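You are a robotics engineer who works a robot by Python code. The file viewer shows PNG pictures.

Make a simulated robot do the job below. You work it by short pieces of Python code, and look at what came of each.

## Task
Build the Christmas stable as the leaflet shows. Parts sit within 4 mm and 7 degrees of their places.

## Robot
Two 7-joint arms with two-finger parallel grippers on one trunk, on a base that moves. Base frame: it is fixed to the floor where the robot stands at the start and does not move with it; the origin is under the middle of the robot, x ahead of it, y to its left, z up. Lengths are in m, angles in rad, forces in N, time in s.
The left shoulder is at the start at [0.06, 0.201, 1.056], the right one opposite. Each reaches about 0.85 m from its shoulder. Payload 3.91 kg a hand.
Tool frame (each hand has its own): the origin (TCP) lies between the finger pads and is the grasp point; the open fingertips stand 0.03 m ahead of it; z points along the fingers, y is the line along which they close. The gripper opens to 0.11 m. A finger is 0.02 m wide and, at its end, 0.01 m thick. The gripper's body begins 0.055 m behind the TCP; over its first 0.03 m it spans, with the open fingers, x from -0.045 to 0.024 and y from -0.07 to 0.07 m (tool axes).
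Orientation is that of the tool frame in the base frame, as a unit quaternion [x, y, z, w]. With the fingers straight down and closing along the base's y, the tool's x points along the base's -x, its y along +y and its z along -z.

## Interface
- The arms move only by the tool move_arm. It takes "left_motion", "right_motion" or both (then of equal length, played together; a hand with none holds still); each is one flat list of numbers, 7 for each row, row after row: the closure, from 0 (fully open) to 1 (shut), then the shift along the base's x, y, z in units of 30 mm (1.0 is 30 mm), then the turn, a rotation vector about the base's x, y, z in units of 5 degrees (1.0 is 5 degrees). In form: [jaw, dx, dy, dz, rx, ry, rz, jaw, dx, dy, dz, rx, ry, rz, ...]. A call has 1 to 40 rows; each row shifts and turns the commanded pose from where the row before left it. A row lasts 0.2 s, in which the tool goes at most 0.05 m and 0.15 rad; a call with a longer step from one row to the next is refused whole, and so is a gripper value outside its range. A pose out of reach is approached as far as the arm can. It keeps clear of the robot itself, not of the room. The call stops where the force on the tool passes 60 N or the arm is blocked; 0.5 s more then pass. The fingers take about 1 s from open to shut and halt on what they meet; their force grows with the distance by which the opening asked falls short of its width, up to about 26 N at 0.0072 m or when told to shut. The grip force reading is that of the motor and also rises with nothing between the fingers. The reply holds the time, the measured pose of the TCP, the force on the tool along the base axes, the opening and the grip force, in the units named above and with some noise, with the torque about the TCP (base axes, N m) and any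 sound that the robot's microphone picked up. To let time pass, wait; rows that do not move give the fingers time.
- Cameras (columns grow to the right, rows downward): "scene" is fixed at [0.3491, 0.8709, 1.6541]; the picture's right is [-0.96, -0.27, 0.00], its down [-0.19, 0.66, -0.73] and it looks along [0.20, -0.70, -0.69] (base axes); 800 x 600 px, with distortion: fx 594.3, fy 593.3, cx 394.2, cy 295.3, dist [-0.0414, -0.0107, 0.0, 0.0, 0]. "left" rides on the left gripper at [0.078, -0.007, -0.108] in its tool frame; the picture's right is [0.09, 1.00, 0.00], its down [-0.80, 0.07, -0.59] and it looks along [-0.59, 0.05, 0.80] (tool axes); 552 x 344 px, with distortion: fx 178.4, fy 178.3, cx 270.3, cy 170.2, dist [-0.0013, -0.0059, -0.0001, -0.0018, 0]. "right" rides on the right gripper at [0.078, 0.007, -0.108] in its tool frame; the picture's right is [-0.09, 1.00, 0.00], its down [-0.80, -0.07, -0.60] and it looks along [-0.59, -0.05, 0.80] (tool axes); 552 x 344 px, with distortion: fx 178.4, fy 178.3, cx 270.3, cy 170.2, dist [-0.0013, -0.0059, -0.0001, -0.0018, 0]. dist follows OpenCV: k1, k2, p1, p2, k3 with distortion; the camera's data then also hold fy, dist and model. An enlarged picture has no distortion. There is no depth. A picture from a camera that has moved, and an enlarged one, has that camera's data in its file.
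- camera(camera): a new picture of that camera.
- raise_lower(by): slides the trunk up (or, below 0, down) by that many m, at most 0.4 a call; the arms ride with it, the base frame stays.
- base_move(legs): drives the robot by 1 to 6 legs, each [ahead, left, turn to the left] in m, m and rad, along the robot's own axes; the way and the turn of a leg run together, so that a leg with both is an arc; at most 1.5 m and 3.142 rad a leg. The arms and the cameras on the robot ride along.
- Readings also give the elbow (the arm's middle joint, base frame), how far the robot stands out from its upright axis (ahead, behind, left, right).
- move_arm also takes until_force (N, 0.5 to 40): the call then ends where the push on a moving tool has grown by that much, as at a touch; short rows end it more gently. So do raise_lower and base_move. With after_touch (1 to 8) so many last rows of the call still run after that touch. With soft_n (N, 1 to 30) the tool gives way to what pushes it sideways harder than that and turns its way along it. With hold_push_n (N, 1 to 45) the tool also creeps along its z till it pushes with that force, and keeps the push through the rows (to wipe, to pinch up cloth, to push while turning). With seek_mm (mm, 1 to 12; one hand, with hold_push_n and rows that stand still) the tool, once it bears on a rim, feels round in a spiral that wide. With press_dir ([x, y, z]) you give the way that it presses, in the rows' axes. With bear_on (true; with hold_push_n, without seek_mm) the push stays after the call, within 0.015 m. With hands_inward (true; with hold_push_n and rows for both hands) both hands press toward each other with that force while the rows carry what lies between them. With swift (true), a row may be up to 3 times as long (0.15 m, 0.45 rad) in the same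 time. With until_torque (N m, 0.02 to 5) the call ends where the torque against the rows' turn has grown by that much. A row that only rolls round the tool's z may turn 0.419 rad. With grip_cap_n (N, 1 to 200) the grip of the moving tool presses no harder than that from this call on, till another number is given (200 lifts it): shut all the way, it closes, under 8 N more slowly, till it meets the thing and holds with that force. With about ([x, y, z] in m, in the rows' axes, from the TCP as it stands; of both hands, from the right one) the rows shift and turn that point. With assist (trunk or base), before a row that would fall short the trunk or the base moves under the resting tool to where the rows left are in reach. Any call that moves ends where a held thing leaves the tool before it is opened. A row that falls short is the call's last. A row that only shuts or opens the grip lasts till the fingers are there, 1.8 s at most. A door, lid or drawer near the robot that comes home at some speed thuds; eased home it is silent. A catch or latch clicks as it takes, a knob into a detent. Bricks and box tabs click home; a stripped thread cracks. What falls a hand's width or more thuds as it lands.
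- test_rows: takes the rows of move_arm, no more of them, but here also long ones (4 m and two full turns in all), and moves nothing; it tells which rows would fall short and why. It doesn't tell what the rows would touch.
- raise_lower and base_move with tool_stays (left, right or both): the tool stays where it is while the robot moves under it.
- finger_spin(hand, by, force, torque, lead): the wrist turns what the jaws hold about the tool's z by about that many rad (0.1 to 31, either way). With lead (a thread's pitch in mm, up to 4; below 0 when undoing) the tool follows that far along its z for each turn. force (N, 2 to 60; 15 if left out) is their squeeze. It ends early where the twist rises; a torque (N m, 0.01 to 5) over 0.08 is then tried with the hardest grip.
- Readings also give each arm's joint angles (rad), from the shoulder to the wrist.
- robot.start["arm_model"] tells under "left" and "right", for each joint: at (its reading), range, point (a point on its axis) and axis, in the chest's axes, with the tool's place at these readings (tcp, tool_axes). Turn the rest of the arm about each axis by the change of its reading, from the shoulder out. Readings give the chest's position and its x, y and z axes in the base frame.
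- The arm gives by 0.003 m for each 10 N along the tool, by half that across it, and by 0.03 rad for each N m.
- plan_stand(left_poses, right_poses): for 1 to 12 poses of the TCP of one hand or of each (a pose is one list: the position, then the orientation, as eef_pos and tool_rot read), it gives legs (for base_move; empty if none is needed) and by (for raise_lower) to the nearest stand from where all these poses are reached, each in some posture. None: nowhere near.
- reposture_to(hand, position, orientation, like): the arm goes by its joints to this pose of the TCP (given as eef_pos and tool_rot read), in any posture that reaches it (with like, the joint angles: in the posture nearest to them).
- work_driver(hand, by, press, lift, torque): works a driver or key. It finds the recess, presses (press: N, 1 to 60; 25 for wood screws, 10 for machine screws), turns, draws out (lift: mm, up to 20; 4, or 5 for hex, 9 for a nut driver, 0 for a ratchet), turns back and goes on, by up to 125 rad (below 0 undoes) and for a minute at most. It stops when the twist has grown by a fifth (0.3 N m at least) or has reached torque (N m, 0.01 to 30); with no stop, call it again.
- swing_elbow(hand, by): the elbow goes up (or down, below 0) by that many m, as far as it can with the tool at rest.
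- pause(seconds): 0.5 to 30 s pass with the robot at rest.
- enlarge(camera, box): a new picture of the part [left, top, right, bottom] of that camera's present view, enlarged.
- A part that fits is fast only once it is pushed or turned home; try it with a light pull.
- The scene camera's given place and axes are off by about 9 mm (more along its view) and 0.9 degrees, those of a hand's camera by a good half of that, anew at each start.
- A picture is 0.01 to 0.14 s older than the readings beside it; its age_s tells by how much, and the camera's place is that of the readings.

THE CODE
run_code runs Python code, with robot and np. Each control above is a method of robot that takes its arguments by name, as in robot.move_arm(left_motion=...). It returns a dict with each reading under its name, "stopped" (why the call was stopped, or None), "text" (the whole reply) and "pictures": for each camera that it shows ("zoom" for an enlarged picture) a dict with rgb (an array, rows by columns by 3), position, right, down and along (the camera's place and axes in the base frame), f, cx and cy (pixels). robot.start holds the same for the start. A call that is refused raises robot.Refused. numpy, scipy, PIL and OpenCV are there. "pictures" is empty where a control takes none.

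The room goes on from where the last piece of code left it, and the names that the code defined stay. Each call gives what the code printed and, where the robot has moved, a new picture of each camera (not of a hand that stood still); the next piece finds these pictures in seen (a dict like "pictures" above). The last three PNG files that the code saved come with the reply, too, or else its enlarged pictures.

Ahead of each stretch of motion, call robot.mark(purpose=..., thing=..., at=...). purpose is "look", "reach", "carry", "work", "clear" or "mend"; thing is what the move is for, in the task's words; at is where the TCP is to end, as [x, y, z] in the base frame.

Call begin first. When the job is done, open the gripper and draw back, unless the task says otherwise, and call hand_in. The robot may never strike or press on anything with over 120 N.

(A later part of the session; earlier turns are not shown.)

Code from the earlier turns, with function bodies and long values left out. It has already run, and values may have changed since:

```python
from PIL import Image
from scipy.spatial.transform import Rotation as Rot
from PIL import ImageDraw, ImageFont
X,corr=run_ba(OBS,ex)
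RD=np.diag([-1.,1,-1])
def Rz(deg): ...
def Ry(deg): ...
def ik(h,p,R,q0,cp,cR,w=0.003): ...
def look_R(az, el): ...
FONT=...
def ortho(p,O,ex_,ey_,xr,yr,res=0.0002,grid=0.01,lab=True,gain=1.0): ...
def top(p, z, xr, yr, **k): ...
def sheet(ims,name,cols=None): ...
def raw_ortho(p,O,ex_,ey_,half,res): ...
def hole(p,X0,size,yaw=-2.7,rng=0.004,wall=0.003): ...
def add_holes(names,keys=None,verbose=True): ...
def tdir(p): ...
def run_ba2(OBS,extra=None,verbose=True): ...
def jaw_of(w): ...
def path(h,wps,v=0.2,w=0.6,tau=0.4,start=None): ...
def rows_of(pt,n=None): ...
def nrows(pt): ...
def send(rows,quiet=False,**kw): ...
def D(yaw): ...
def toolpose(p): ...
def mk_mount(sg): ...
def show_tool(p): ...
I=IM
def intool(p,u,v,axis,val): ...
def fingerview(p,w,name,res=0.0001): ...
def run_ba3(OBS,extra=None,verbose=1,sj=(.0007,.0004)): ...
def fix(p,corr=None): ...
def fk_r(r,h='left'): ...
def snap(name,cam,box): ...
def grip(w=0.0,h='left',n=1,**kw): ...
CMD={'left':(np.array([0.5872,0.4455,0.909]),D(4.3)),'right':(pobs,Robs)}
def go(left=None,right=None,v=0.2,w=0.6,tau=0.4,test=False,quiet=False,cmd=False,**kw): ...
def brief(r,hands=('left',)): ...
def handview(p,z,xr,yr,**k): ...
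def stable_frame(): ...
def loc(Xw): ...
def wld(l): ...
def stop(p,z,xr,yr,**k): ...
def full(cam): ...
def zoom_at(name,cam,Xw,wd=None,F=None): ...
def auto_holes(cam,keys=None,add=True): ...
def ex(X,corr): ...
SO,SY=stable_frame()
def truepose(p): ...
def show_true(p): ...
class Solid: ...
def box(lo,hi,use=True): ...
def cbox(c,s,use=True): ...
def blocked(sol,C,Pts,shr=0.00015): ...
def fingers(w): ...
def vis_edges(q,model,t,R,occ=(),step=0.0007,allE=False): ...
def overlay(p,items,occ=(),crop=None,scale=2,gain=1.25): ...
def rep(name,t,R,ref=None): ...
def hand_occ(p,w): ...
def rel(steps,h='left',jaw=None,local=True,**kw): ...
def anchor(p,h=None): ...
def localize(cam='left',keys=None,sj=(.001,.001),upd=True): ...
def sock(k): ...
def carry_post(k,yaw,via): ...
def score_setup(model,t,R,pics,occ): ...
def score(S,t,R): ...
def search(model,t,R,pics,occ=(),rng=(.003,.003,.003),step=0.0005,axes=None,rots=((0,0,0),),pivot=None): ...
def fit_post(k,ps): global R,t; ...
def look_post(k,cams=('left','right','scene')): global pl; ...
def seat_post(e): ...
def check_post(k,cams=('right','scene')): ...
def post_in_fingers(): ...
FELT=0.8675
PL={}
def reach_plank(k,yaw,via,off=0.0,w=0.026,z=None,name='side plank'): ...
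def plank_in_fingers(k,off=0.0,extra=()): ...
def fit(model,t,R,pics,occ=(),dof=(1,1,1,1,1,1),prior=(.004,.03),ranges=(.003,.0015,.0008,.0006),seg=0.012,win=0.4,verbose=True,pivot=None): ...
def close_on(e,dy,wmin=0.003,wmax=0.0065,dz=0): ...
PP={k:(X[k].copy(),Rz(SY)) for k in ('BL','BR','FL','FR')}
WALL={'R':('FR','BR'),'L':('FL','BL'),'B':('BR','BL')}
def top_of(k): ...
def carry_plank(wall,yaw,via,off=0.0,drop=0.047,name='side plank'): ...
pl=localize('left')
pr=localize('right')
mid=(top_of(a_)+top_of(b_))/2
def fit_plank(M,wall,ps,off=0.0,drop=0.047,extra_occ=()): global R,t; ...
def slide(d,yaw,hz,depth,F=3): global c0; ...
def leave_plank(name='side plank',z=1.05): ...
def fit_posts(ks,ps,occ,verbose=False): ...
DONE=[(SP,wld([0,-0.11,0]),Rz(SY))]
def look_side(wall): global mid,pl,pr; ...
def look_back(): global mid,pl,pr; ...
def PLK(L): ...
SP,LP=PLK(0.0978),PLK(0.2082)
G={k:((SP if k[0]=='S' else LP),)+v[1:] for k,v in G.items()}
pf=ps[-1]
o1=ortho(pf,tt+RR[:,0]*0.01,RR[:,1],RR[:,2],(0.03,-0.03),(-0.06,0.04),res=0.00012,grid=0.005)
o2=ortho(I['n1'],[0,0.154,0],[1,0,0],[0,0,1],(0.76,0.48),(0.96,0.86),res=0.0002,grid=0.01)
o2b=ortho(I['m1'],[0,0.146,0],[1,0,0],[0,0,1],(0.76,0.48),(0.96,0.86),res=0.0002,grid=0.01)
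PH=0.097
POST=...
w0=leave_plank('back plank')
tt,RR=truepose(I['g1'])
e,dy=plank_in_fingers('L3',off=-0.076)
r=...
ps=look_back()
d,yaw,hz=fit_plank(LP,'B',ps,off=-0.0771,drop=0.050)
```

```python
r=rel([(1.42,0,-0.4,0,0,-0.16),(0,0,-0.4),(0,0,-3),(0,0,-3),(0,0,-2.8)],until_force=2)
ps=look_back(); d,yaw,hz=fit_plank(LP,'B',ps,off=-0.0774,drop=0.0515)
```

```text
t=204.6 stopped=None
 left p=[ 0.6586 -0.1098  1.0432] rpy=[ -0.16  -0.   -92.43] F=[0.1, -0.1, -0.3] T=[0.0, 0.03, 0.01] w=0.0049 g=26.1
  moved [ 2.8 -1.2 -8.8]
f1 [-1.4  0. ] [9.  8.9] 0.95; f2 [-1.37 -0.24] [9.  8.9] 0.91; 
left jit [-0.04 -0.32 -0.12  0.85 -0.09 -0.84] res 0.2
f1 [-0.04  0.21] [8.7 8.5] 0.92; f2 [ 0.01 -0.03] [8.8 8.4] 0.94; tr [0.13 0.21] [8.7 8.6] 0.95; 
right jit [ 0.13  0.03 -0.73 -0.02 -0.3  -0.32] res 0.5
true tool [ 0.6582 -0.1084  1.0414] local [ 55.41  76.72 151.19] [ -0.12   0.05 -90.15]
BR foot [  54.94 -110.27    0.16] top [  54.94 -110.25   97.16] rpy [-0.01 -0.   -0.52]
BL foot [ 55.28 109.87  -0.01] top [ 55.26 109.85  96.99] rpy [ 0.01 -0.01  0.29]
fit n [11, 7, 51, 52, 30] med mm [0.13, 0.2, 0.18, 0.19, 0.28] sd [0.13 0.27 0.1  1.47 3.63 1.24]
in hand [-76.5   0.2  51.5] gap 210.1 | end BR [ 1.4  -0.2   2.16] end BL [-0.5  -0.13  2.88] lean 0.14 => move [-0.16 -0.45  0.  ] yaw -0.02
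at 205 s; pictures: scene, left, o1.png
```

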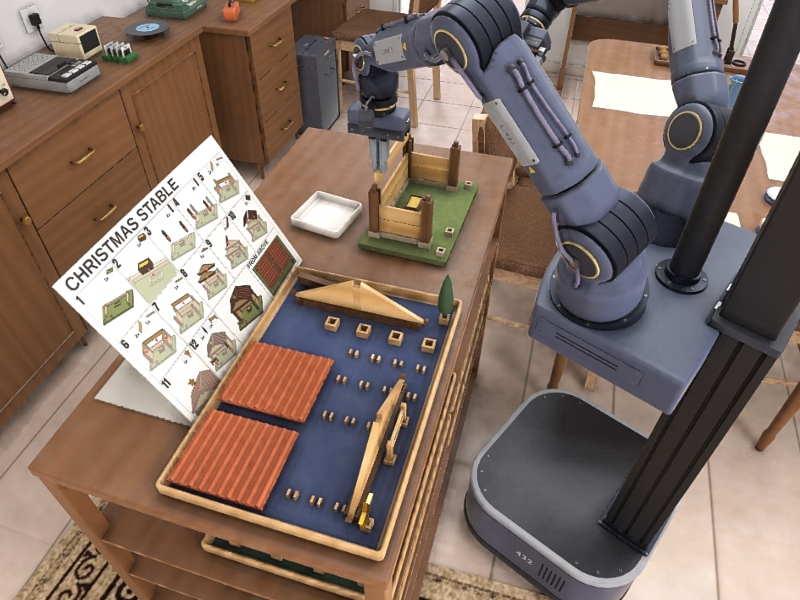

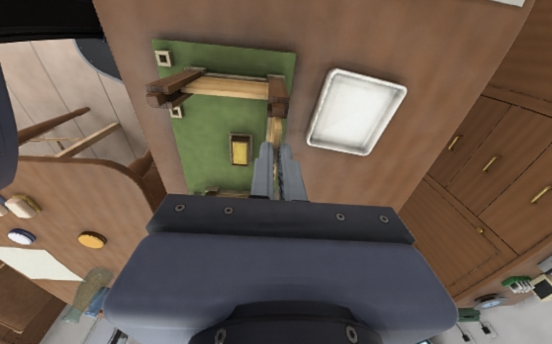

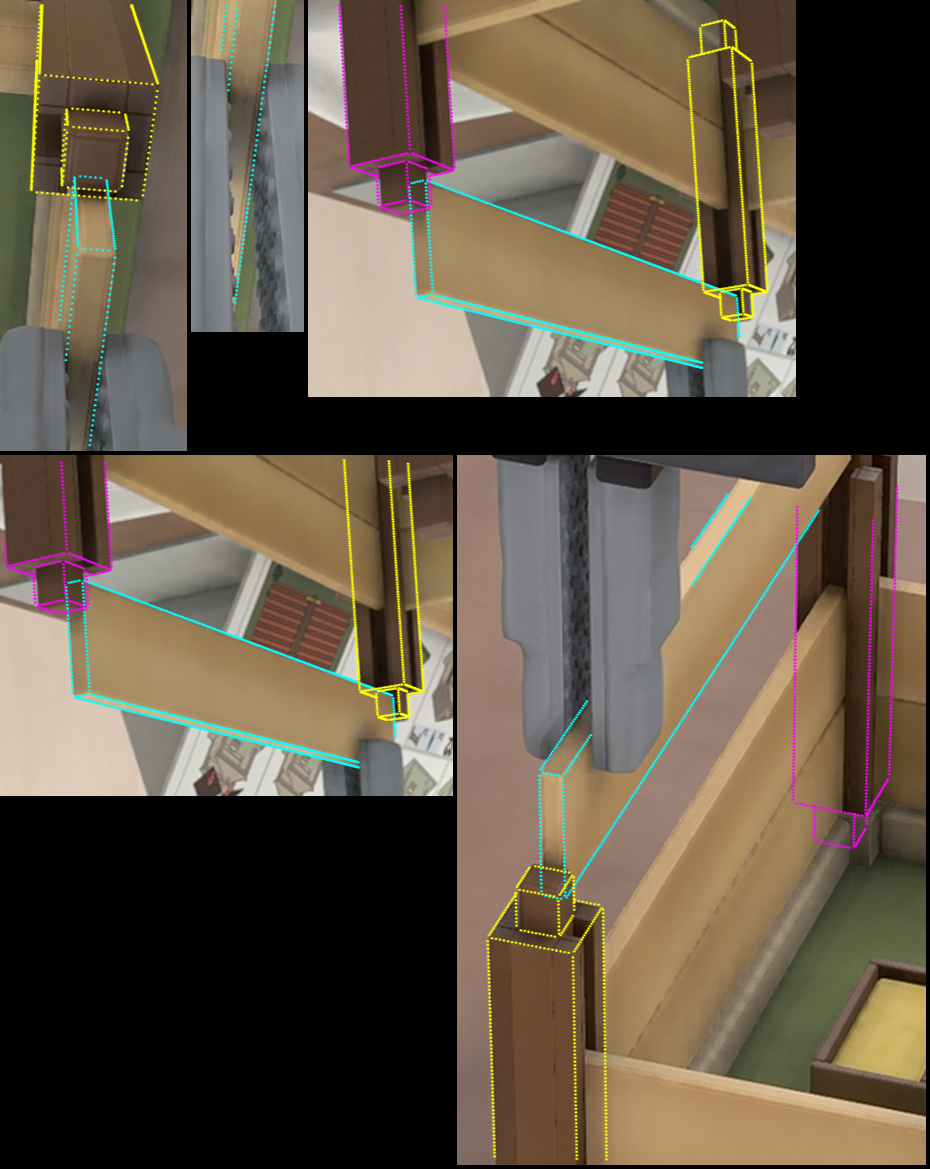

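```python
anchor(ps[0])
ok=slide([-0.1,-0.2],0,hz,33.1,F=2.5)
zoom_at('q1','scene',mid+[0,0,-0.03]); zoom_at('q2','right',mid+[0,-0.03,-0.02],wd=110)
snap('t1','scene',[285,258,418,358]); snap('t2','scene',[325,260,458,360])
sheet([Image.fromarray(I[n]['rgb']) for n in ('q1','q2')],'o1.png')
o2=ortho(I['t1'],[0,0.160,0],[1,0,0],[0,0,1],(0.76,0.62),(0.91,0.86),res=0.0001,grid=0.005,gain=1.5)
o2b=ortho(I['t2'],[0,0.160,0],[1,0,0],[0,0,1],(0.62,0.48),(0.91,0.86),res=0.0001,grid=0.005,gain=1.5)
sheet([o2,o2b],'o2.png',1)
sheet([top(I['g3'],0.8815,(0.485,0.53),(0.13,0.17),res=0.00008,grid=0.005,gain=1.6),top(I['m3'],0.8815,(0.485,0.53),(0.13,0.17),res=0.00008,grid=0.005,gain=1.6),top(I['r1'],0.8815,(0.48,0.52),(0.275,0.32),res=0.00008,grid=0.005,gain=1.6)],'o3.png')
```

```text
t=207.9 stopped=stopped in row 13 (left hand): the force on the tool changed by as much as was asked; the commanded pose now lies on the row's line, as far along as the tool got
 left p=[ 0.6586 -0.1107  1.0071] rpy=[ -0.16  -0.   -92.43] F=[-0.2, 0.0, -0.3] T=[0.01, 0.01, 0.0] w=0.0049 g=25.5 | stopped in row 13 (left hand): the force on the tool changed by as much as was asked; the commanded pose now lies on the row's line, as far along as the tool got
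  moved [  0.   -0.9 -36.1]
sank 36.1 of 35.6
at 208 s; pictures: scene, left, o1.png, o2.png, o3.png
```

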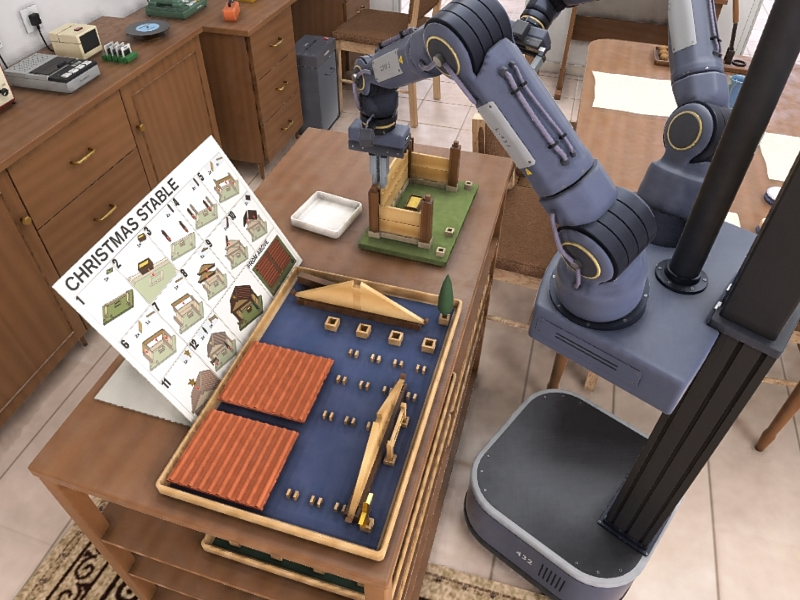

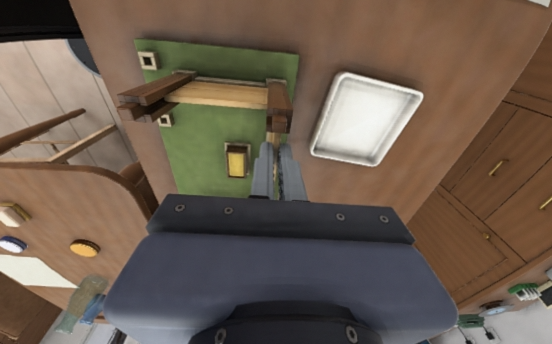

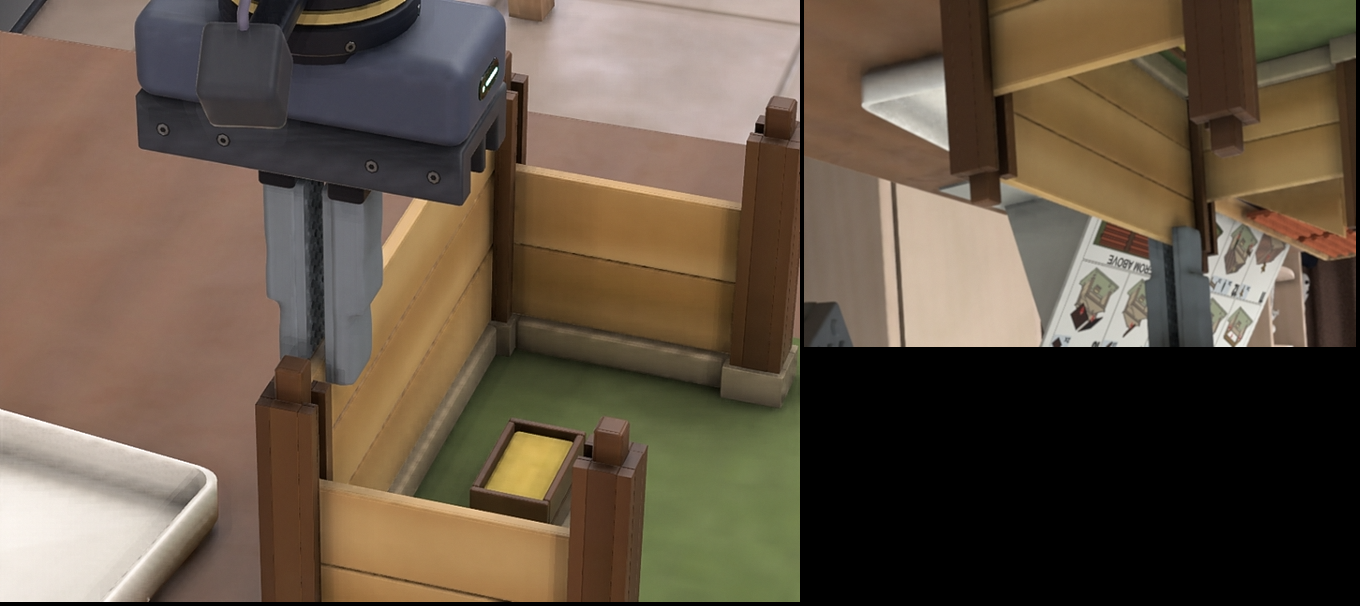

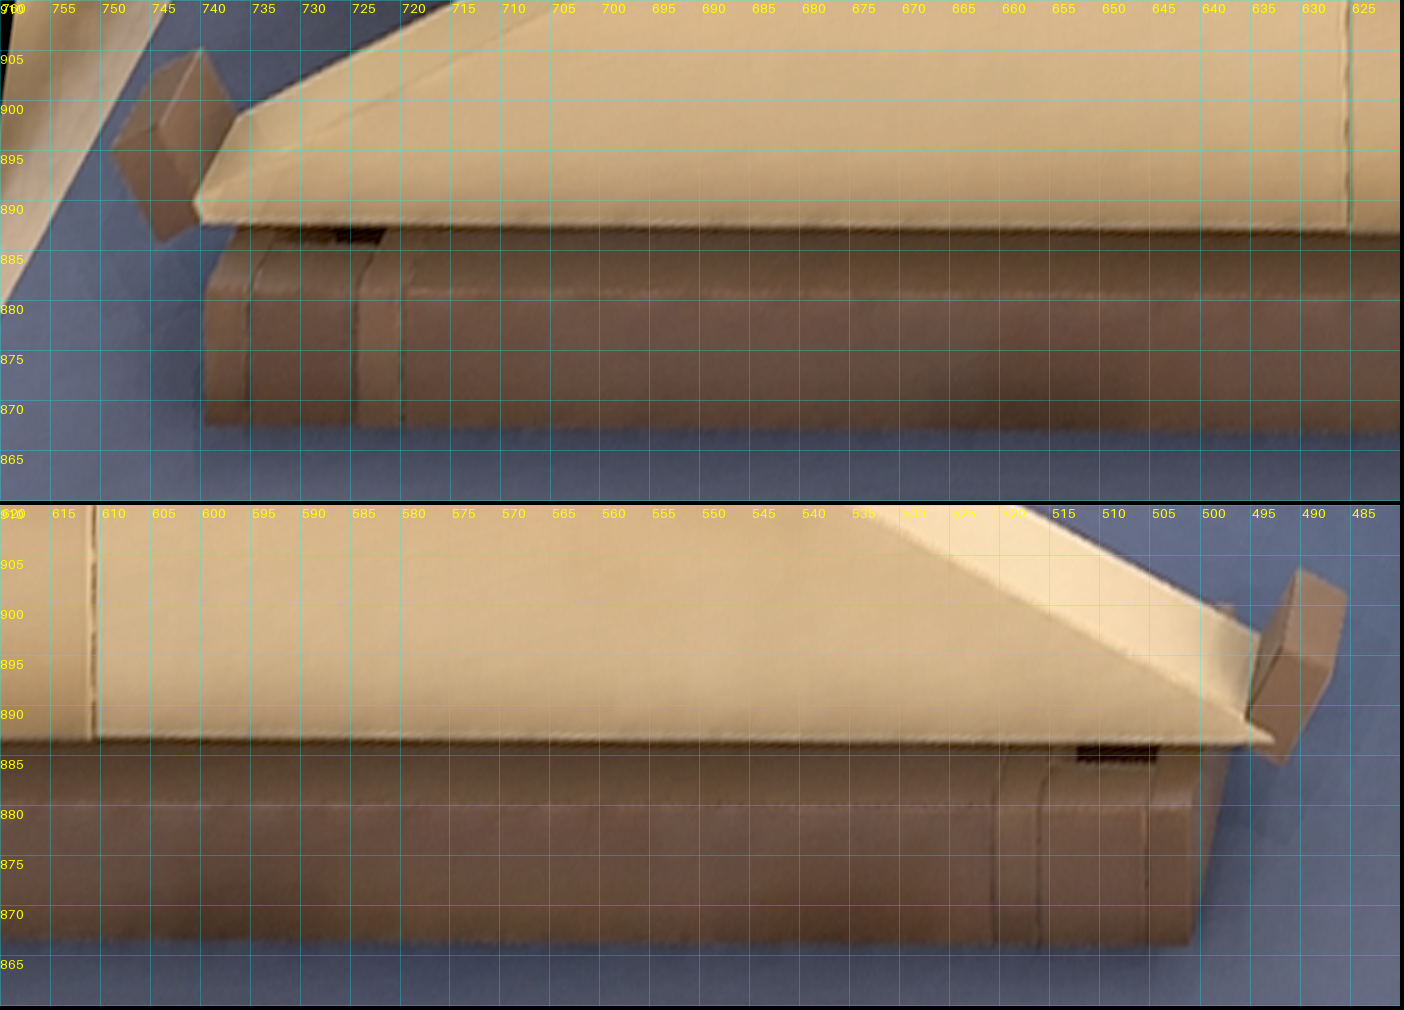

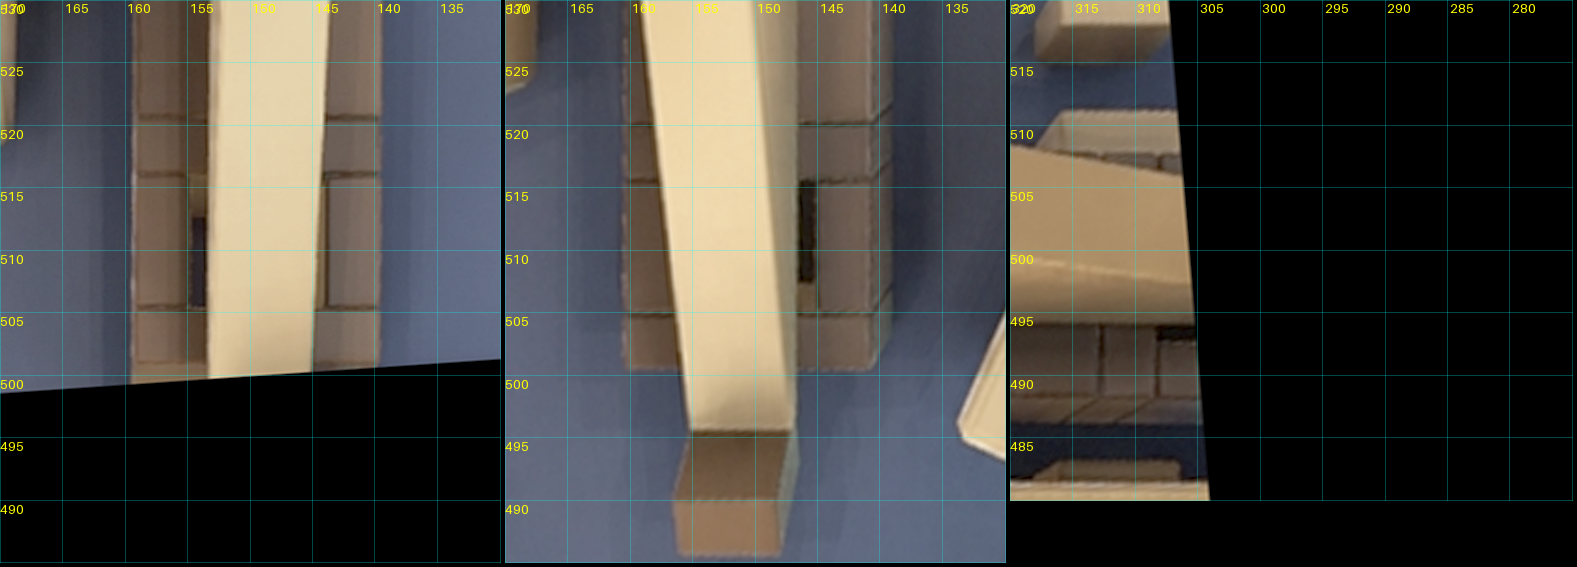

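```python
def prism(pts2,y0,y1,use=True): return Solid([[x,y,z] for x,z in pts2 for y in (y0,y1)],use)
sl=np.radians(28); cs_,sn_=np.cos(sl),np.sin(sl)
def hook(s):
    a_=np.array([0.1225,0.016]); u=np.array([cs_,-sn_]); n=np.array([sn_,cs_])
    return prism([(s*q[0],q[1]) for q in (a_-n*0.002,a_-n*0.002+u*0.005,a_+n*0.008+u*0.005,a_+n*0.008)],-.004,.004)
GAB=[box([-.12,-.01,0],[.12,.01,.014])]+[prism([(s*.0075,.014),(s*.1225,.014),(s*.1225,.016),(s*.0075,.077)],-.004,.004) for s in (-1,1)]+[box([-.0075,-.004,.014],[.0075,.004,.0675]),hook(1),hook(-1)]
snap('t3','scene',[330,360,463,460]); snap('t4','scene',[310,440,443,540])
GP={}
for k,c0_,yaw,ns in (('G2',[0.6204,0.1493],-0.3,['t1','t2','g3']),('G1',[0.4995,0.408],89.0,['t3','t4','b5','r1'])):
    ps=[I[n] for n in ns]
    t,R=search(GAB,np.array(c0_+[FELT]),Rz(yaw),ps,rng=(.004,.004,0),step=0.001,rots=[(0,0,a_) for a_ in (-1,-.5,0,.5,1)])
    t,R=fit(GAB,t,R,ps,dof=(1,1,1,0,0,1),prior=(.002,.02),ranges=(.0015,.001)); PL[k]=(t,R); G[k]=(GAB,)
    print(k,t,Rot.from_matrix(R).as_euler('xyz',degrees=True).round(2))
sheet([overlay(I[n],[(GAB,*PL[k])],scale=1) for n,k in (('t1','G2'),('t2','G2'),('t3','G1'),('t4','G1'))],'o2.png',2)
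DONE.append((LP,wld([0.055,0,0.064]),Rz(SY+90)))
w0=leave_plank('back plank')
yawg=Rot.from_matrix(PL['G2'][1]).as_euler('xyz',degrees=True)[2]
r=reach_plank('G2',yawg,[w0,([0.63,0.08,1.056],D(-15),0.028)],w=0.028,z=0.9465,name='gable')
e,dy=plank_in_fingers('G2')
```

```text
fit n [138, 115, 36] med mm [0.39, 0.36, 0.12] sd [0.06 0.09 0.11 0.83]
G2 [0.6209 0.1489 0.8659] [ 0.    0.   -0.22]
fit n [102, 71, 93, 30] med mm [0.16, 0.11, 0.15, 0.13] sd [0.03 0.12 0.18 0.37]
G1 [0.4995 0.4112 0.8661] [ 0.    0.   89.39]
t=213.3 stopped=None
 left p=[0.6218 0.1474 0.947 ] rpy=[ 0.23  0.   -0.23] F=[0.0, 0.1, 0.6] T=[-0.01, 0.02, 0.01] w=0.0279 g=0.1
fit n [62, 37] med mm [0.09, 0.09] sd [0.4  0.06 0.56 0.91]
offset [  0.4   0.4 -78.6] in tool [-0.5  0.  78.6] yaw -0.11
at 213 s; pictures: scene, left, o2.png, o1.png
```

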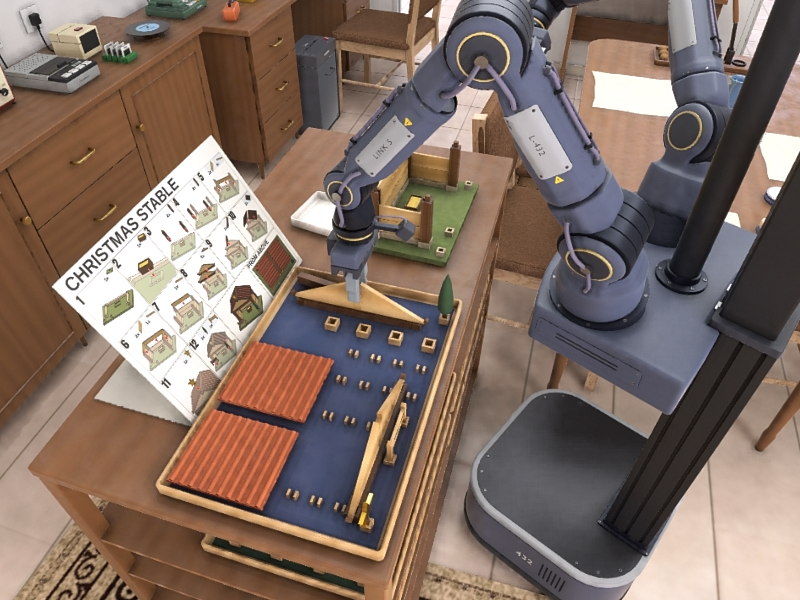

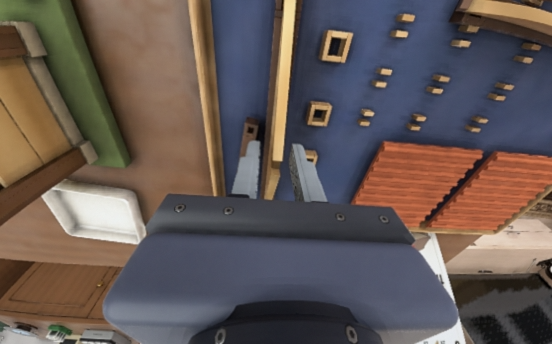

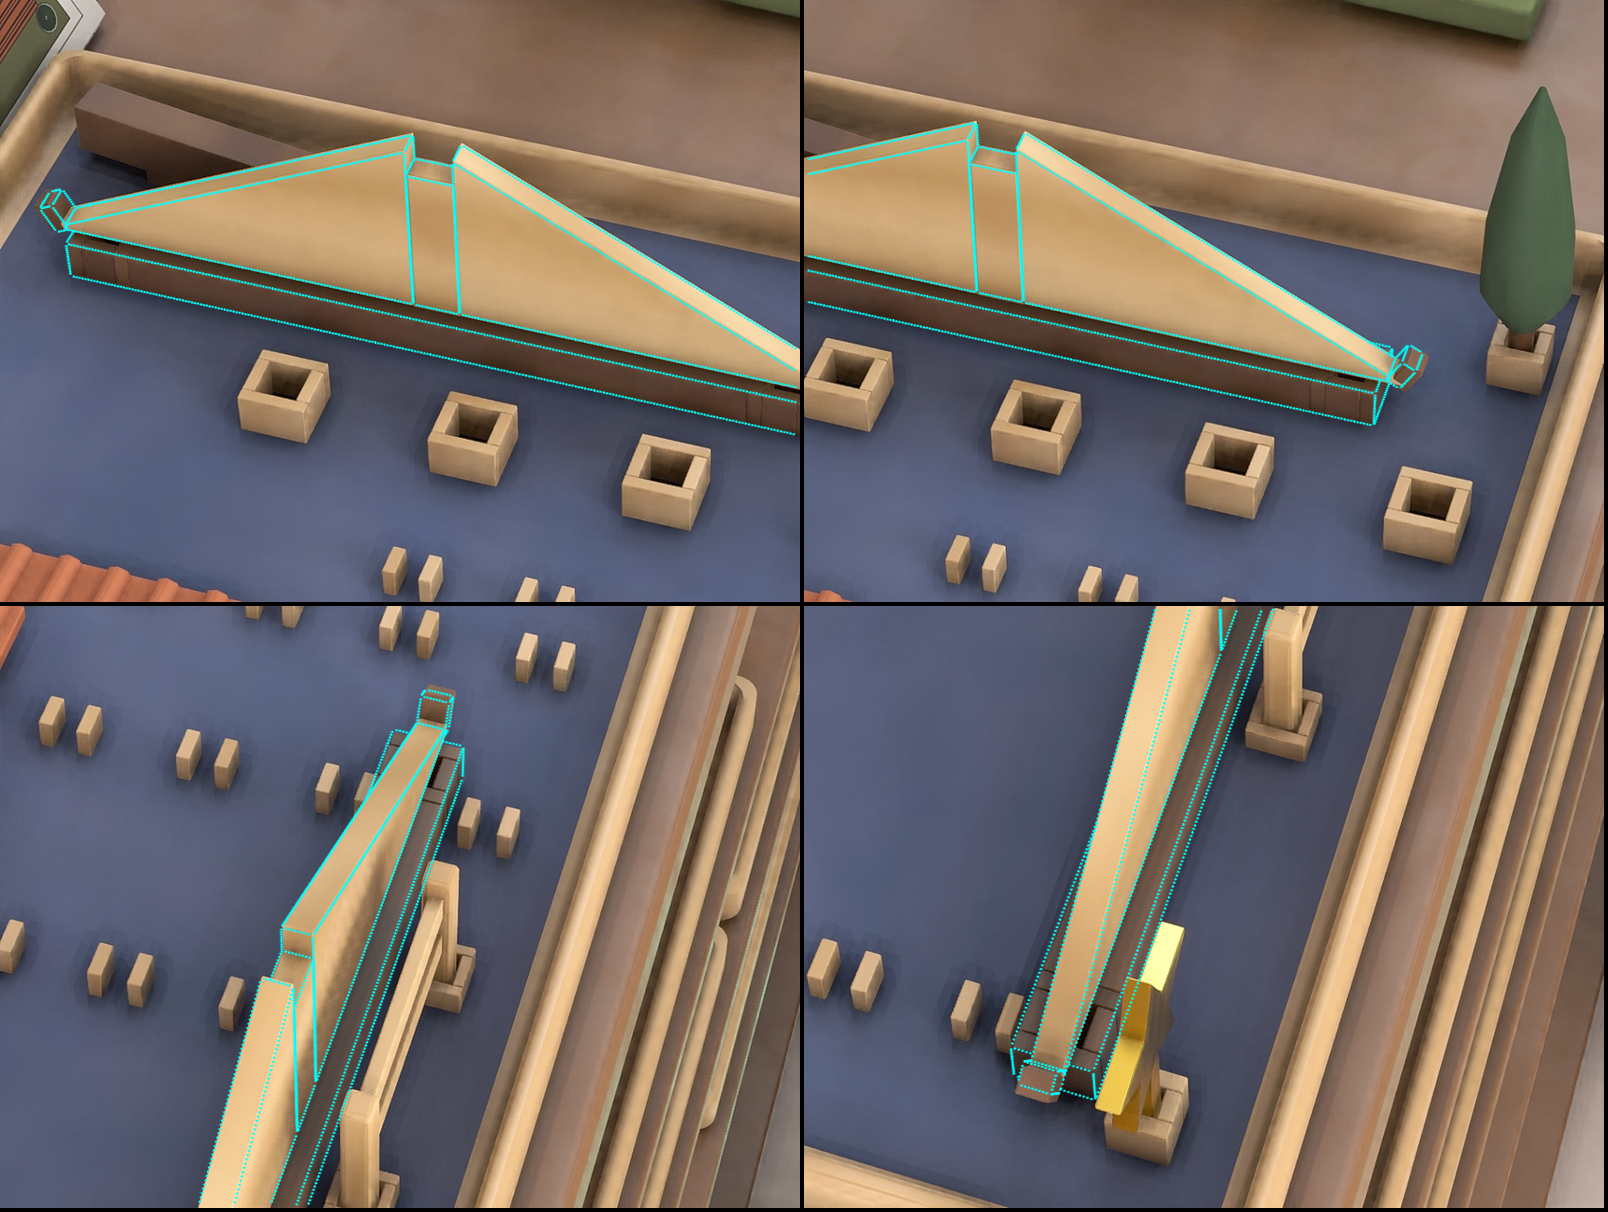

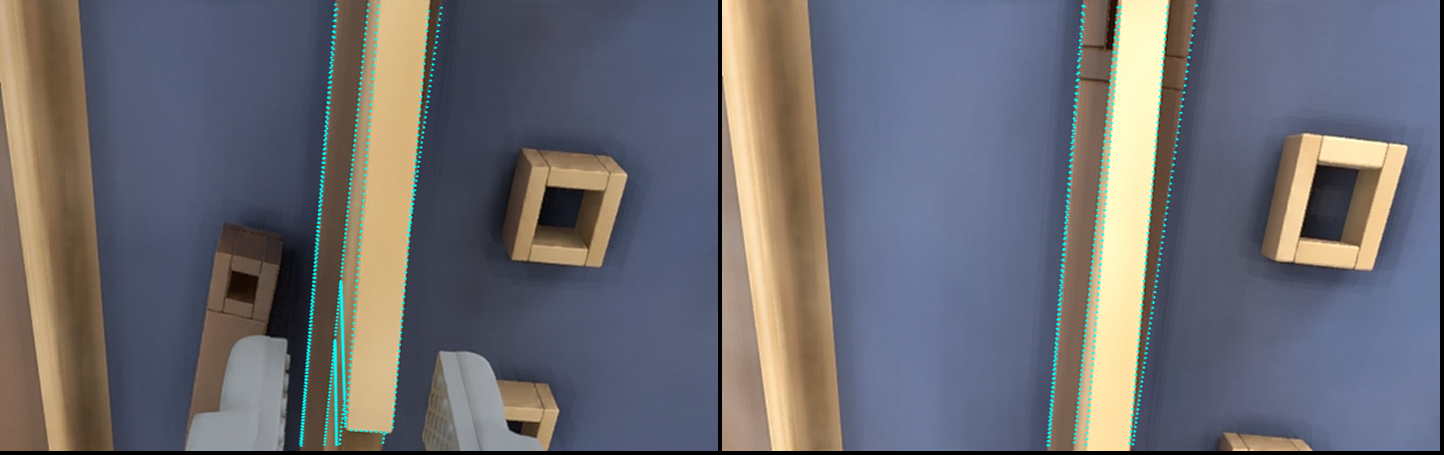

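```python
def hook(s):
    a_=np.array([0.1237,0.0154]); u=np.array([cs_,-sn_]); n=np.array([sn_,cs_])
    return prism([(s*q[0],q[1]) for q in (a_-n*0.002,a_-n*0.002+u*0.005,a_+n*0.009+u*0.005,a_+n*0.009)],-.004,.004,False)
GAB=[box([-.12,-.01,0],[.12,.01,.014])]+[prism([(s*.0075,.014),(s*.1237,.014),(s*.1237,.0154),(s*.0075,.0772)],-.004,.004) for s in (-1,1)]+[box([-.0075,-.004,.014],[.0075,.004,.0675]),hook(1),hook(-1)]
G['G1']=(GAB,)
WALL['F']=('FR','FL')
def carry_gable(wall,via,off=0.0,drop=0.0795):
    a_,b_=WALL[wall]; mid=(top_of(a_)+top_of(b_))/2; Rt=D(SY-90); tgt=mid-Rt[:,0]*off; tgt[2]=mid[2]+0.0105+0.006+drop; p0=CMD['left'][0]
    robot.mark(purpose='carry',thing='gable',at=list(tgt))
    return go([(p0+[0,0,0.02],None,None,0.08)]+via+[(tgt+[0,0,0.02],Rt),(tgt,Rt,None,0.07)],cmd=True)
def look_gable(wall):
    global pl,pr,mid
    pl=localize('left'); pr=localize('right')
    if pl is not None: show_true(pl)
    a_,b_=[top_of(k) for k in WALL[wall]]; mid=(a_+b_)/2
    return [zoom_at('p1','left',b_+[0,-0.005,0.0],wd=130),zoom_at('p1b','left',mid+[0,0.035,0.06],wd=130),zoom_at('p2','right',a_+[0,0.02,0.01]),zoom_at('p3','right',b_+[0,-0.02,0.02]),zoom_at('p4','scene',mid+[0,0.03,0.0]),zoom_at('p5','scene',a_+[0,0.0,0.0])]
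def fit_gable(wall,ps,off=0.0,drop=0.0795):
    global t,R
    a_,b_=WALL[wall]; tt,RR=truepose(ps[0]); occ=[hand_occ(ps[0],0.008)]
    R0=RR@RD.T; t0=tt+RR@np.array([off,0,drop])
    fit_posts((a_,b_),ps,occ+[(GAB,t0,R0)])
    po=[(POST,*PP[j]) for j in PP]+DONE
    t,R=search(GAB,t0,R0,ps,occ+po,rng=(.002,.001,.002),axes=R0)
    t,R=fit(GAB,t,R,ps,occ+po,prior=(.001,.001,.001,.006,.006,.006),ranges=(.001,.0006,.0005))
    ends=[t+R@np.array([s*0.11,0,0]) for s in (-1,1)]
    if np.linalg.norm(ends[0]-top_of(a_))>np.linalg.norm(ends[1]-top_of(a_)): ends=ends[::-1]
    ea,eb=[Rz(SY).T@(q-top_of(k))*1000 for q,k in zip(ends,(a_,b_))]; m=(ea+eb)/2; yaw=np.degrees((eb[0]-ea[0])/220)
    print('in hand',(RR.T@(t-tt)*1000).round(1),'| mortise',a_,ea.round(2),b_,eb.round(2),'lean',np.degrees(Rz(SY).T@R[:,2])[:2].round(2),'=> move',(-m[:2]).round(2),'yaw',round(yaw,2))
    sheet([overlay(p,[(GAB,t,R),(POST,*PP[a_]),(POST,*PP[b_])],occ+DONE,crop=30,scale=1.2) for p in ps],'o1.png',3)
    return -m[:2],yaw,m[2]
r=close_on(e,dy,0.006,0.0085)
r=carry_gable('B',[([0.621,0.147,1.06],None),([0.635,0.06,1.11],D(-30)),([0.653,-0.14,1.108],D(SY-90))])
ps=look_gable('B'); d,yaw,hz=fit_gable('B',ps)
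```

```text
t=214.3 stopped=None
 left p=[0.622  0.1475 0.947 ] rpy=[ 0.11 -0.11 -0.23] F=[-0.5, -0.3, -0.4] T=[0.0, 0.04, 0.01] w=0.0078 g=25.8 | meanF [[0.0, -0.3, 0.06]]
t=219.1 stopped=None
 left p=[ 0.6546 -0.1853  1.084 ] rpy=[ -0.4   -0.25 -92.43] F=[-0.2, -0.4, -1.4] T=[-0.04, -0.01, -0.02] w=0.0078 g=25.5
f2 [-1.28 -0.26] [9.  8.9] 0.96; tr [-1.31 -1.01] [8.8 8.8] 0.95; 
left jit [ 0.19 -0.34 -0.01  0.66  0.13 -1.11] res 0.2
f1 [-0.15  0.18] [8.7 8.5] 0.93; f2 [-0.1  -0.17] [8.8 8.4] 0.94; tr [-0.13 -0.1 ] [8.7 8.6] 0.95; 
right jit [-0.06 -0.01 -0.55  0.17 -0.15 -0.28] res 0.5
true tool [ 0.6547 -0.1847  1.0829] local [ 54.91   0.35 192.68] [ -0.38  -0.24 -90.1 ]
BR foot [  55.04 -110.19    0.28] top [  54.99 -110.14   97.28] rpy [-0.03 -0.03 -0.48]
BL foot [ 55.27 109.51  -0.12] top [ 55.22 109.47  96.88] rpy [ 0.02 -0.03  0.08]
fit n [30, 40, 97, 106, 114, 110] med mm [0.08, 0.12, 0.21, 0.2, 0.15, 0.13] sd [0.05 0.1  0.05 0.58 1.4  0.54]
in hand [-1.4 -0.1 79.6] | mortise BR [-0.96 -1.23 16.56] BL [-0.75 -0.85 15.49] lean [0.78 0.38] => move [0.85 1.04] yaw 0.05
at 219 s; pictures: scene, left, o1.png
```

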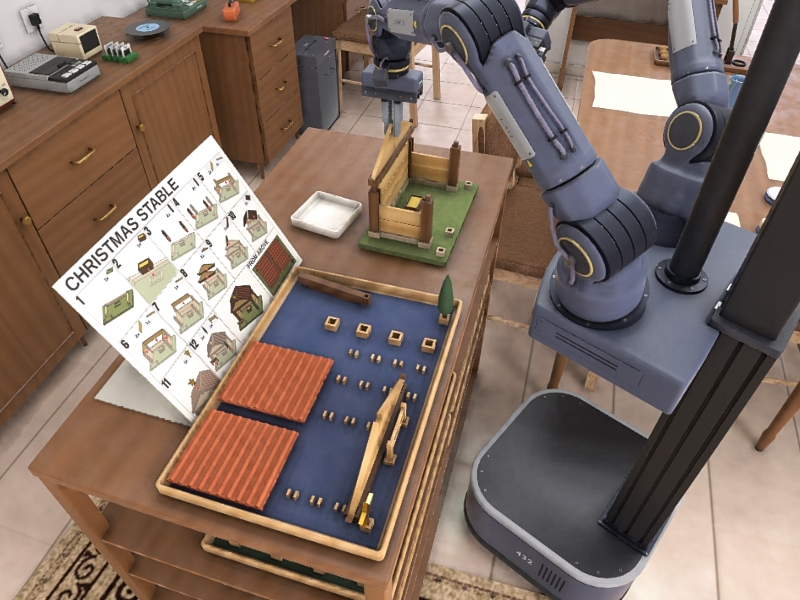

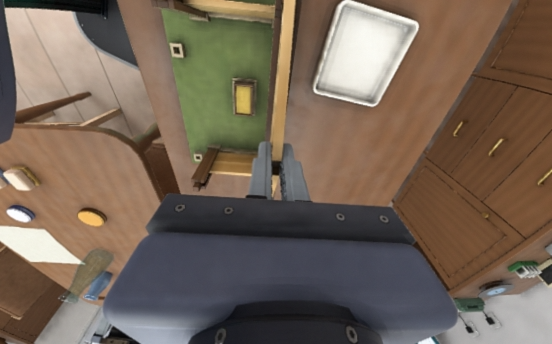

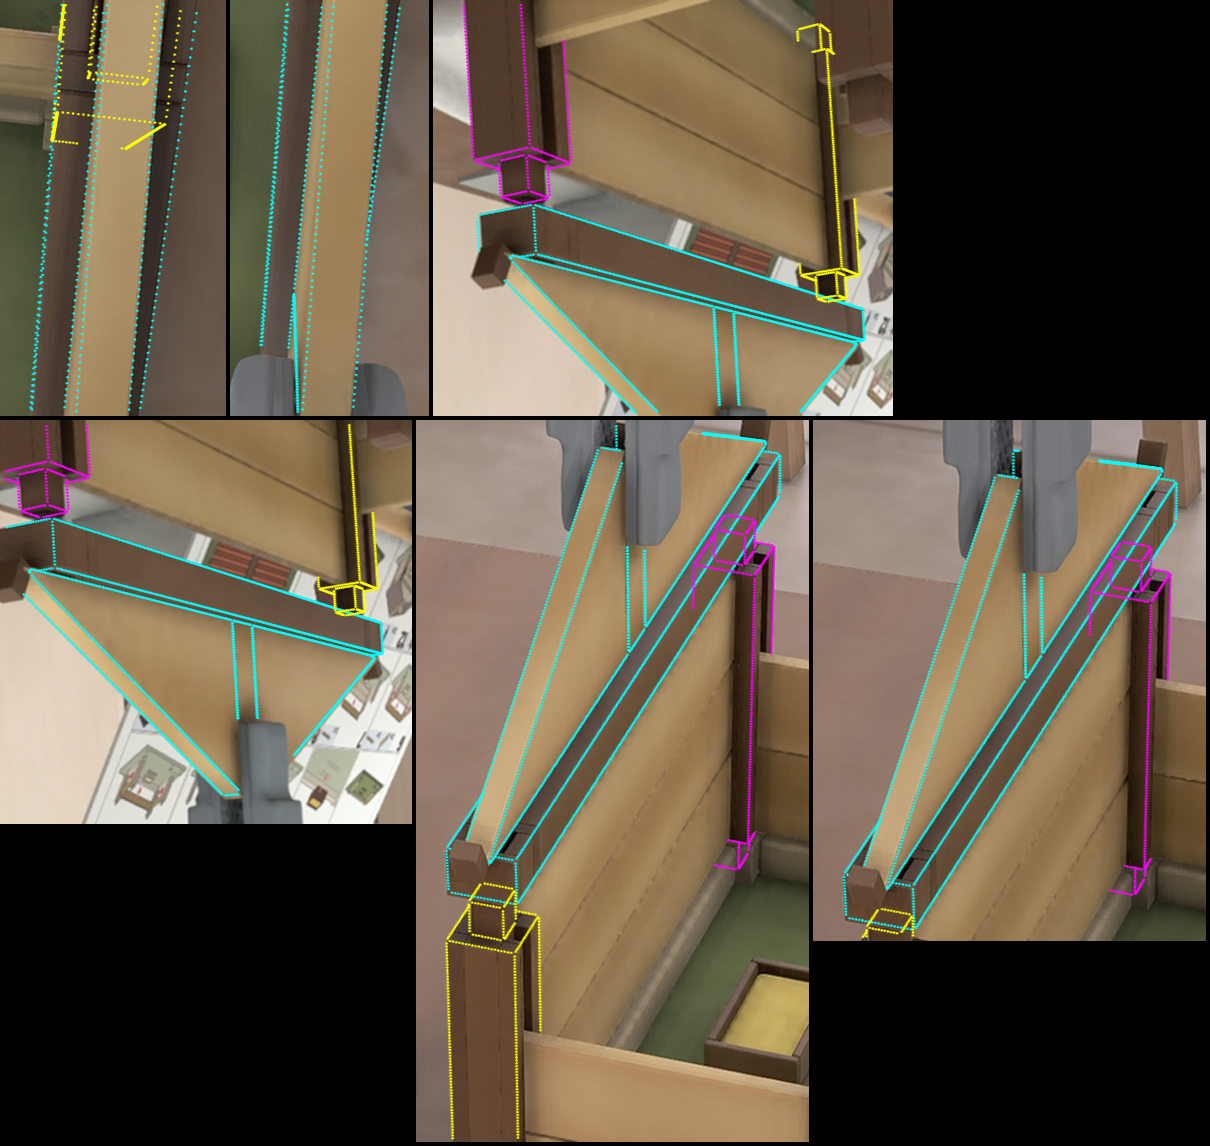

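```python
tt,RR=truepose(ps[0]); occ=[hand_occ(ps[0],0.008)]+[(POST,*PP[j]) for j in PP]+DONE
print('top in hand',(RR.T@(t+R@np.array([0,0,.07])-tt)*1000).round(2))
for nm,sub in (('left',ps[:2]),('right',ps[2:4]),('scene',ps[4:]),('all',ps)):
    t2,R2=fit(GAB,t,RR@RD.T,sub,occ,prior=(.001,.001,.001,.001,.001,.003),ranges=(.001,.0006,.0005)); print(nm,(loc(t2)*1000).round(2),(RR.T@(t2-tt)*1000).round(2),Rot.from_matrix(Rz(-SY)@R2).as_euler('xyz',degrees=True).round(2))
zt=loc(t)[2]+0.014-0.0007
sheet([stop(ps[0],zt,(0.038,0.072),(0.09,0.125),res=0.00007,grid=0.002,gain=1.6),
ortho(ps[2],wld([0.0443,0,0]),Rz(SY)[:,1],[0,0,1],(-0.09,-0.13),(0.135,0.09),res=0.00007,grid=0.002,gain=1.6)],'o2.png')
```

```text
top in hand [-1.22  0.35  9.58]
fit n [30, 40] med mm [0.13, 0.12] sd [0.08 0.8  0.66 1.   0.93 1.12]
left [ 54.23  -0.91 113.3 ] [-0.93 -0.15 79.38] [ -0.42  -0.24 -90.18]
fit n [96, 106] med mm [0.17, 0.15] sd [0.39 0.63 0.15 0.7  0.99 1.66]
right [ 53.61  -2.71 113.42] [-2.74 -0.77 79.27] [ -0.39  -0.22 -89.85]
fit n [115, 115] med mm [0.14, 0.16] sd [0.22 0.74 0.45 0.72 0.91 0.73]
scene [ 53.9    0.87 113.91] [ 0.84 -0.49 78.77] [ -0.42  -0.42 -90.11]
fit n [30, 40, 97, 105, 114, 109] med mm [0.14, 0.12, 0.22, 0.19, 0.22, 0.19] sd [0.04 0.11 0.05 0.51 0.82 0.53]
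all [ 54.36  -1.39 113.15] [-1.42 -0.02 79.53] [ -0.51  -0.32 -90.08]
at 219 s; pictures: o2.png
```

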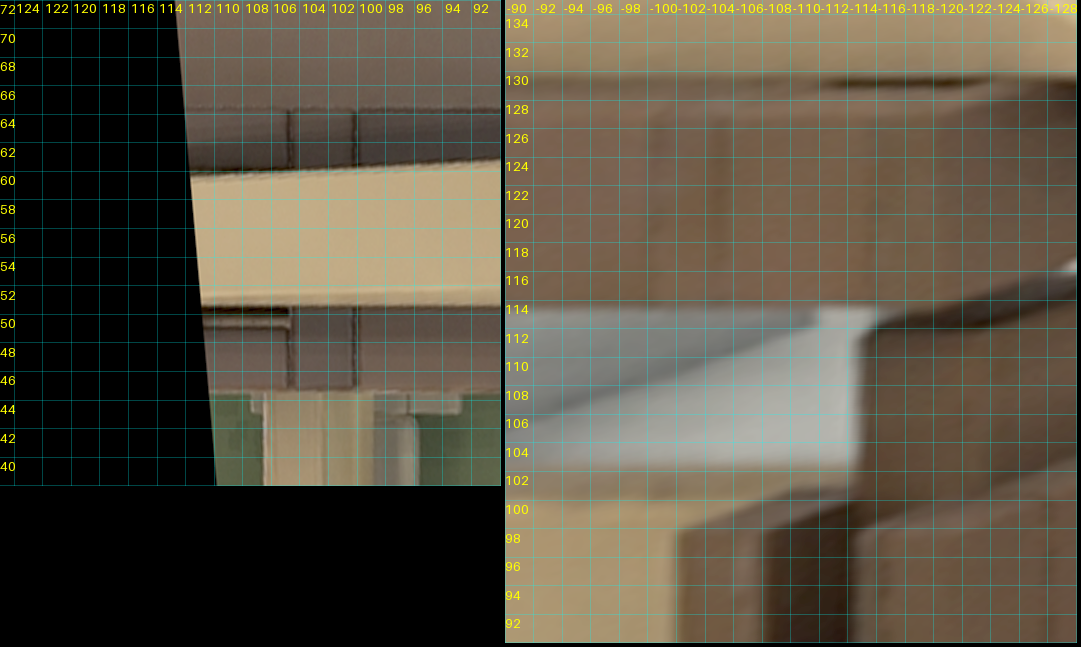

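```python
def enh(Im,lo=1,hi=85):
    a_=np.array(Im).astype(float); l,h_=np.percentile(a_,lo),np.percentile(a_,hi); return Image.fromarray(np.clip((a_-l)/(h_-l)*255,0,255).astype(np.uint8))
def gridon(Im,xr,yr,res,grid):
    d=ImageDraw.Draw(Im,'RGBA')
    for g in np.arange(np.ceil(min(xr)/grid),np.floor(max(xr)/grid)+1)*grid:
        u=abs(g-xr[0])/res; d.line([(u,0),(u,Im.height)],fill=(0,255,255,45)); d.text((u+2,0),f"{g*1000:.0f}",fill=(255,255,0,255),font=FONT)
    for g in np.arange(np.ceil(min(yr)/grid),np.floor(max(yr)/grid)+1)*grid:
        v=abs(g-yr[0])/res; d.line([(0,v),(Im.width,v)],fill=(0,255,255,45)); d.text((0,v+1),f"{g*1000:.0f}",fill=(255,255,0,255),font=FONT)
    return Im
def eortho(p,O,a_,b_,xr,yr,res=0.0001,grid=0.005,lo=1,hi=85): return gridon(enh(ortho(p,O,a_,b_,xr,yr,res=res,grid=None),lo,hi),xr,yr,res,grid)
Q=Rz(SY)
sheet([eortho(ps[2],wld([0.0443,0,0]),Q[:,1],[0,0,1],(-0.09,-0.145),(0.135,0.085),hi=75),
eortho(ps[4],wld([0.0443,0,0]),Q[:,1],[0,0,1],(0.145,0.09),(0.135,0.085),hi=90),
eortho(ps[5],wld([0.0443,0,0]),Q[:,1],[0,0,1],(-0.09,-0.145),(0.135,0.085),hi=70)],'o2.png')
```

```text
at 219 s; pictures: o2.png
```

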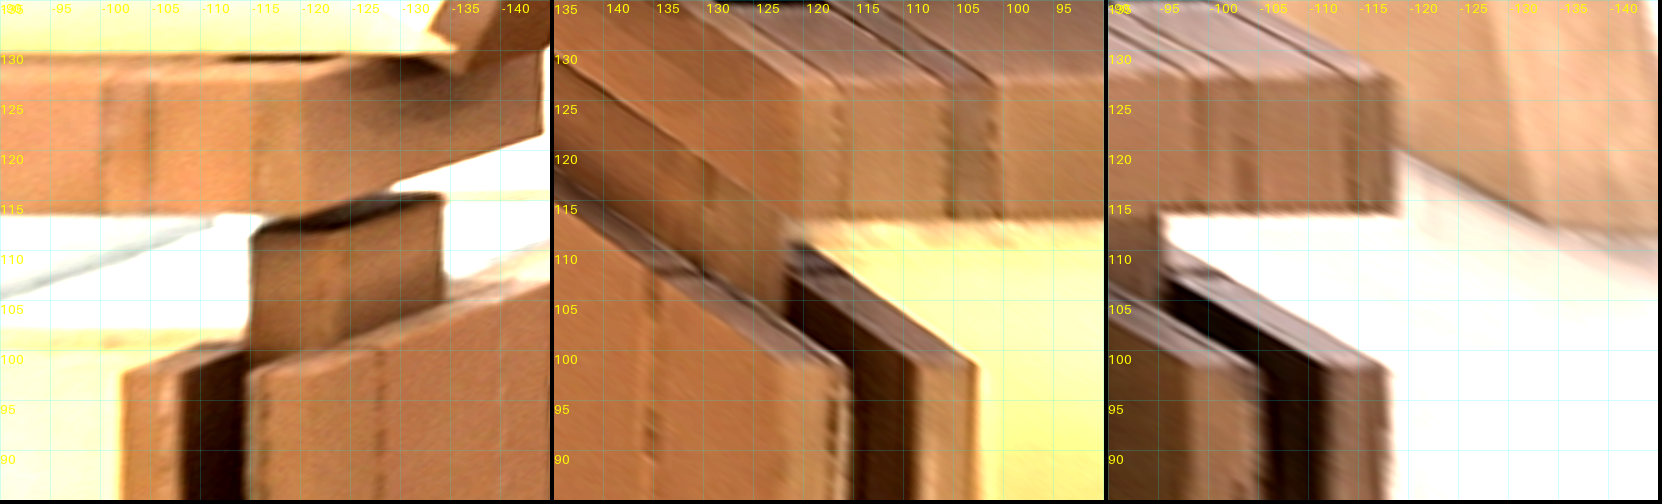

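```python
anchor(ps[0]); c0=CMD['left']
r=rel([(0.55,-0.3,-1.5),(0,0,-1.5)]+[(0,0,-1.6)]*10,until_force=3)
pr=localize('right')
a_,b_=top_of('BR'),top_of('BL')
zoom_at('p2','right',a_+[0,0.02,0.01]); zoom_at('p4','scene',mid+[0,0.03,0.0])
```

```text
t=221.9 stopped=stopped in row 12 (left hand): the force on the tool changed by as much as was asked; the commanded pose now lies on the row's line, as far along as the tool got
 left p=[ 0.6547 -0.1857  1.0681] rpy=[ -0.48  -0.33 -92.27] F=[-0.6, -0.1, -0.6] T=[-0.01, -0.01, -0.01] w=0.0078 g=25.7 | stopped in row 12 (left hand): the force on the tool changed by as much as was asked; the commanded pose now lies on the row's line, as far along as the tool got
  moved [  0.1  -0.4 -15.9]
f1 [-0.03  0.12] [8.8 8.5] 0.93; f2 [-0.   -0.13] [8.8 8.4] 0.94; tr [ 0.04 -0.03] [8.7 8.6] 0.95; 
right jit [-0.06 -0.01 -0.56  0.15 -0.1  -0.29] res 0.4
at 222 s; pictures: scene, left, 670_zoom.png, 672_zoom.png, 674_zoom.png
```

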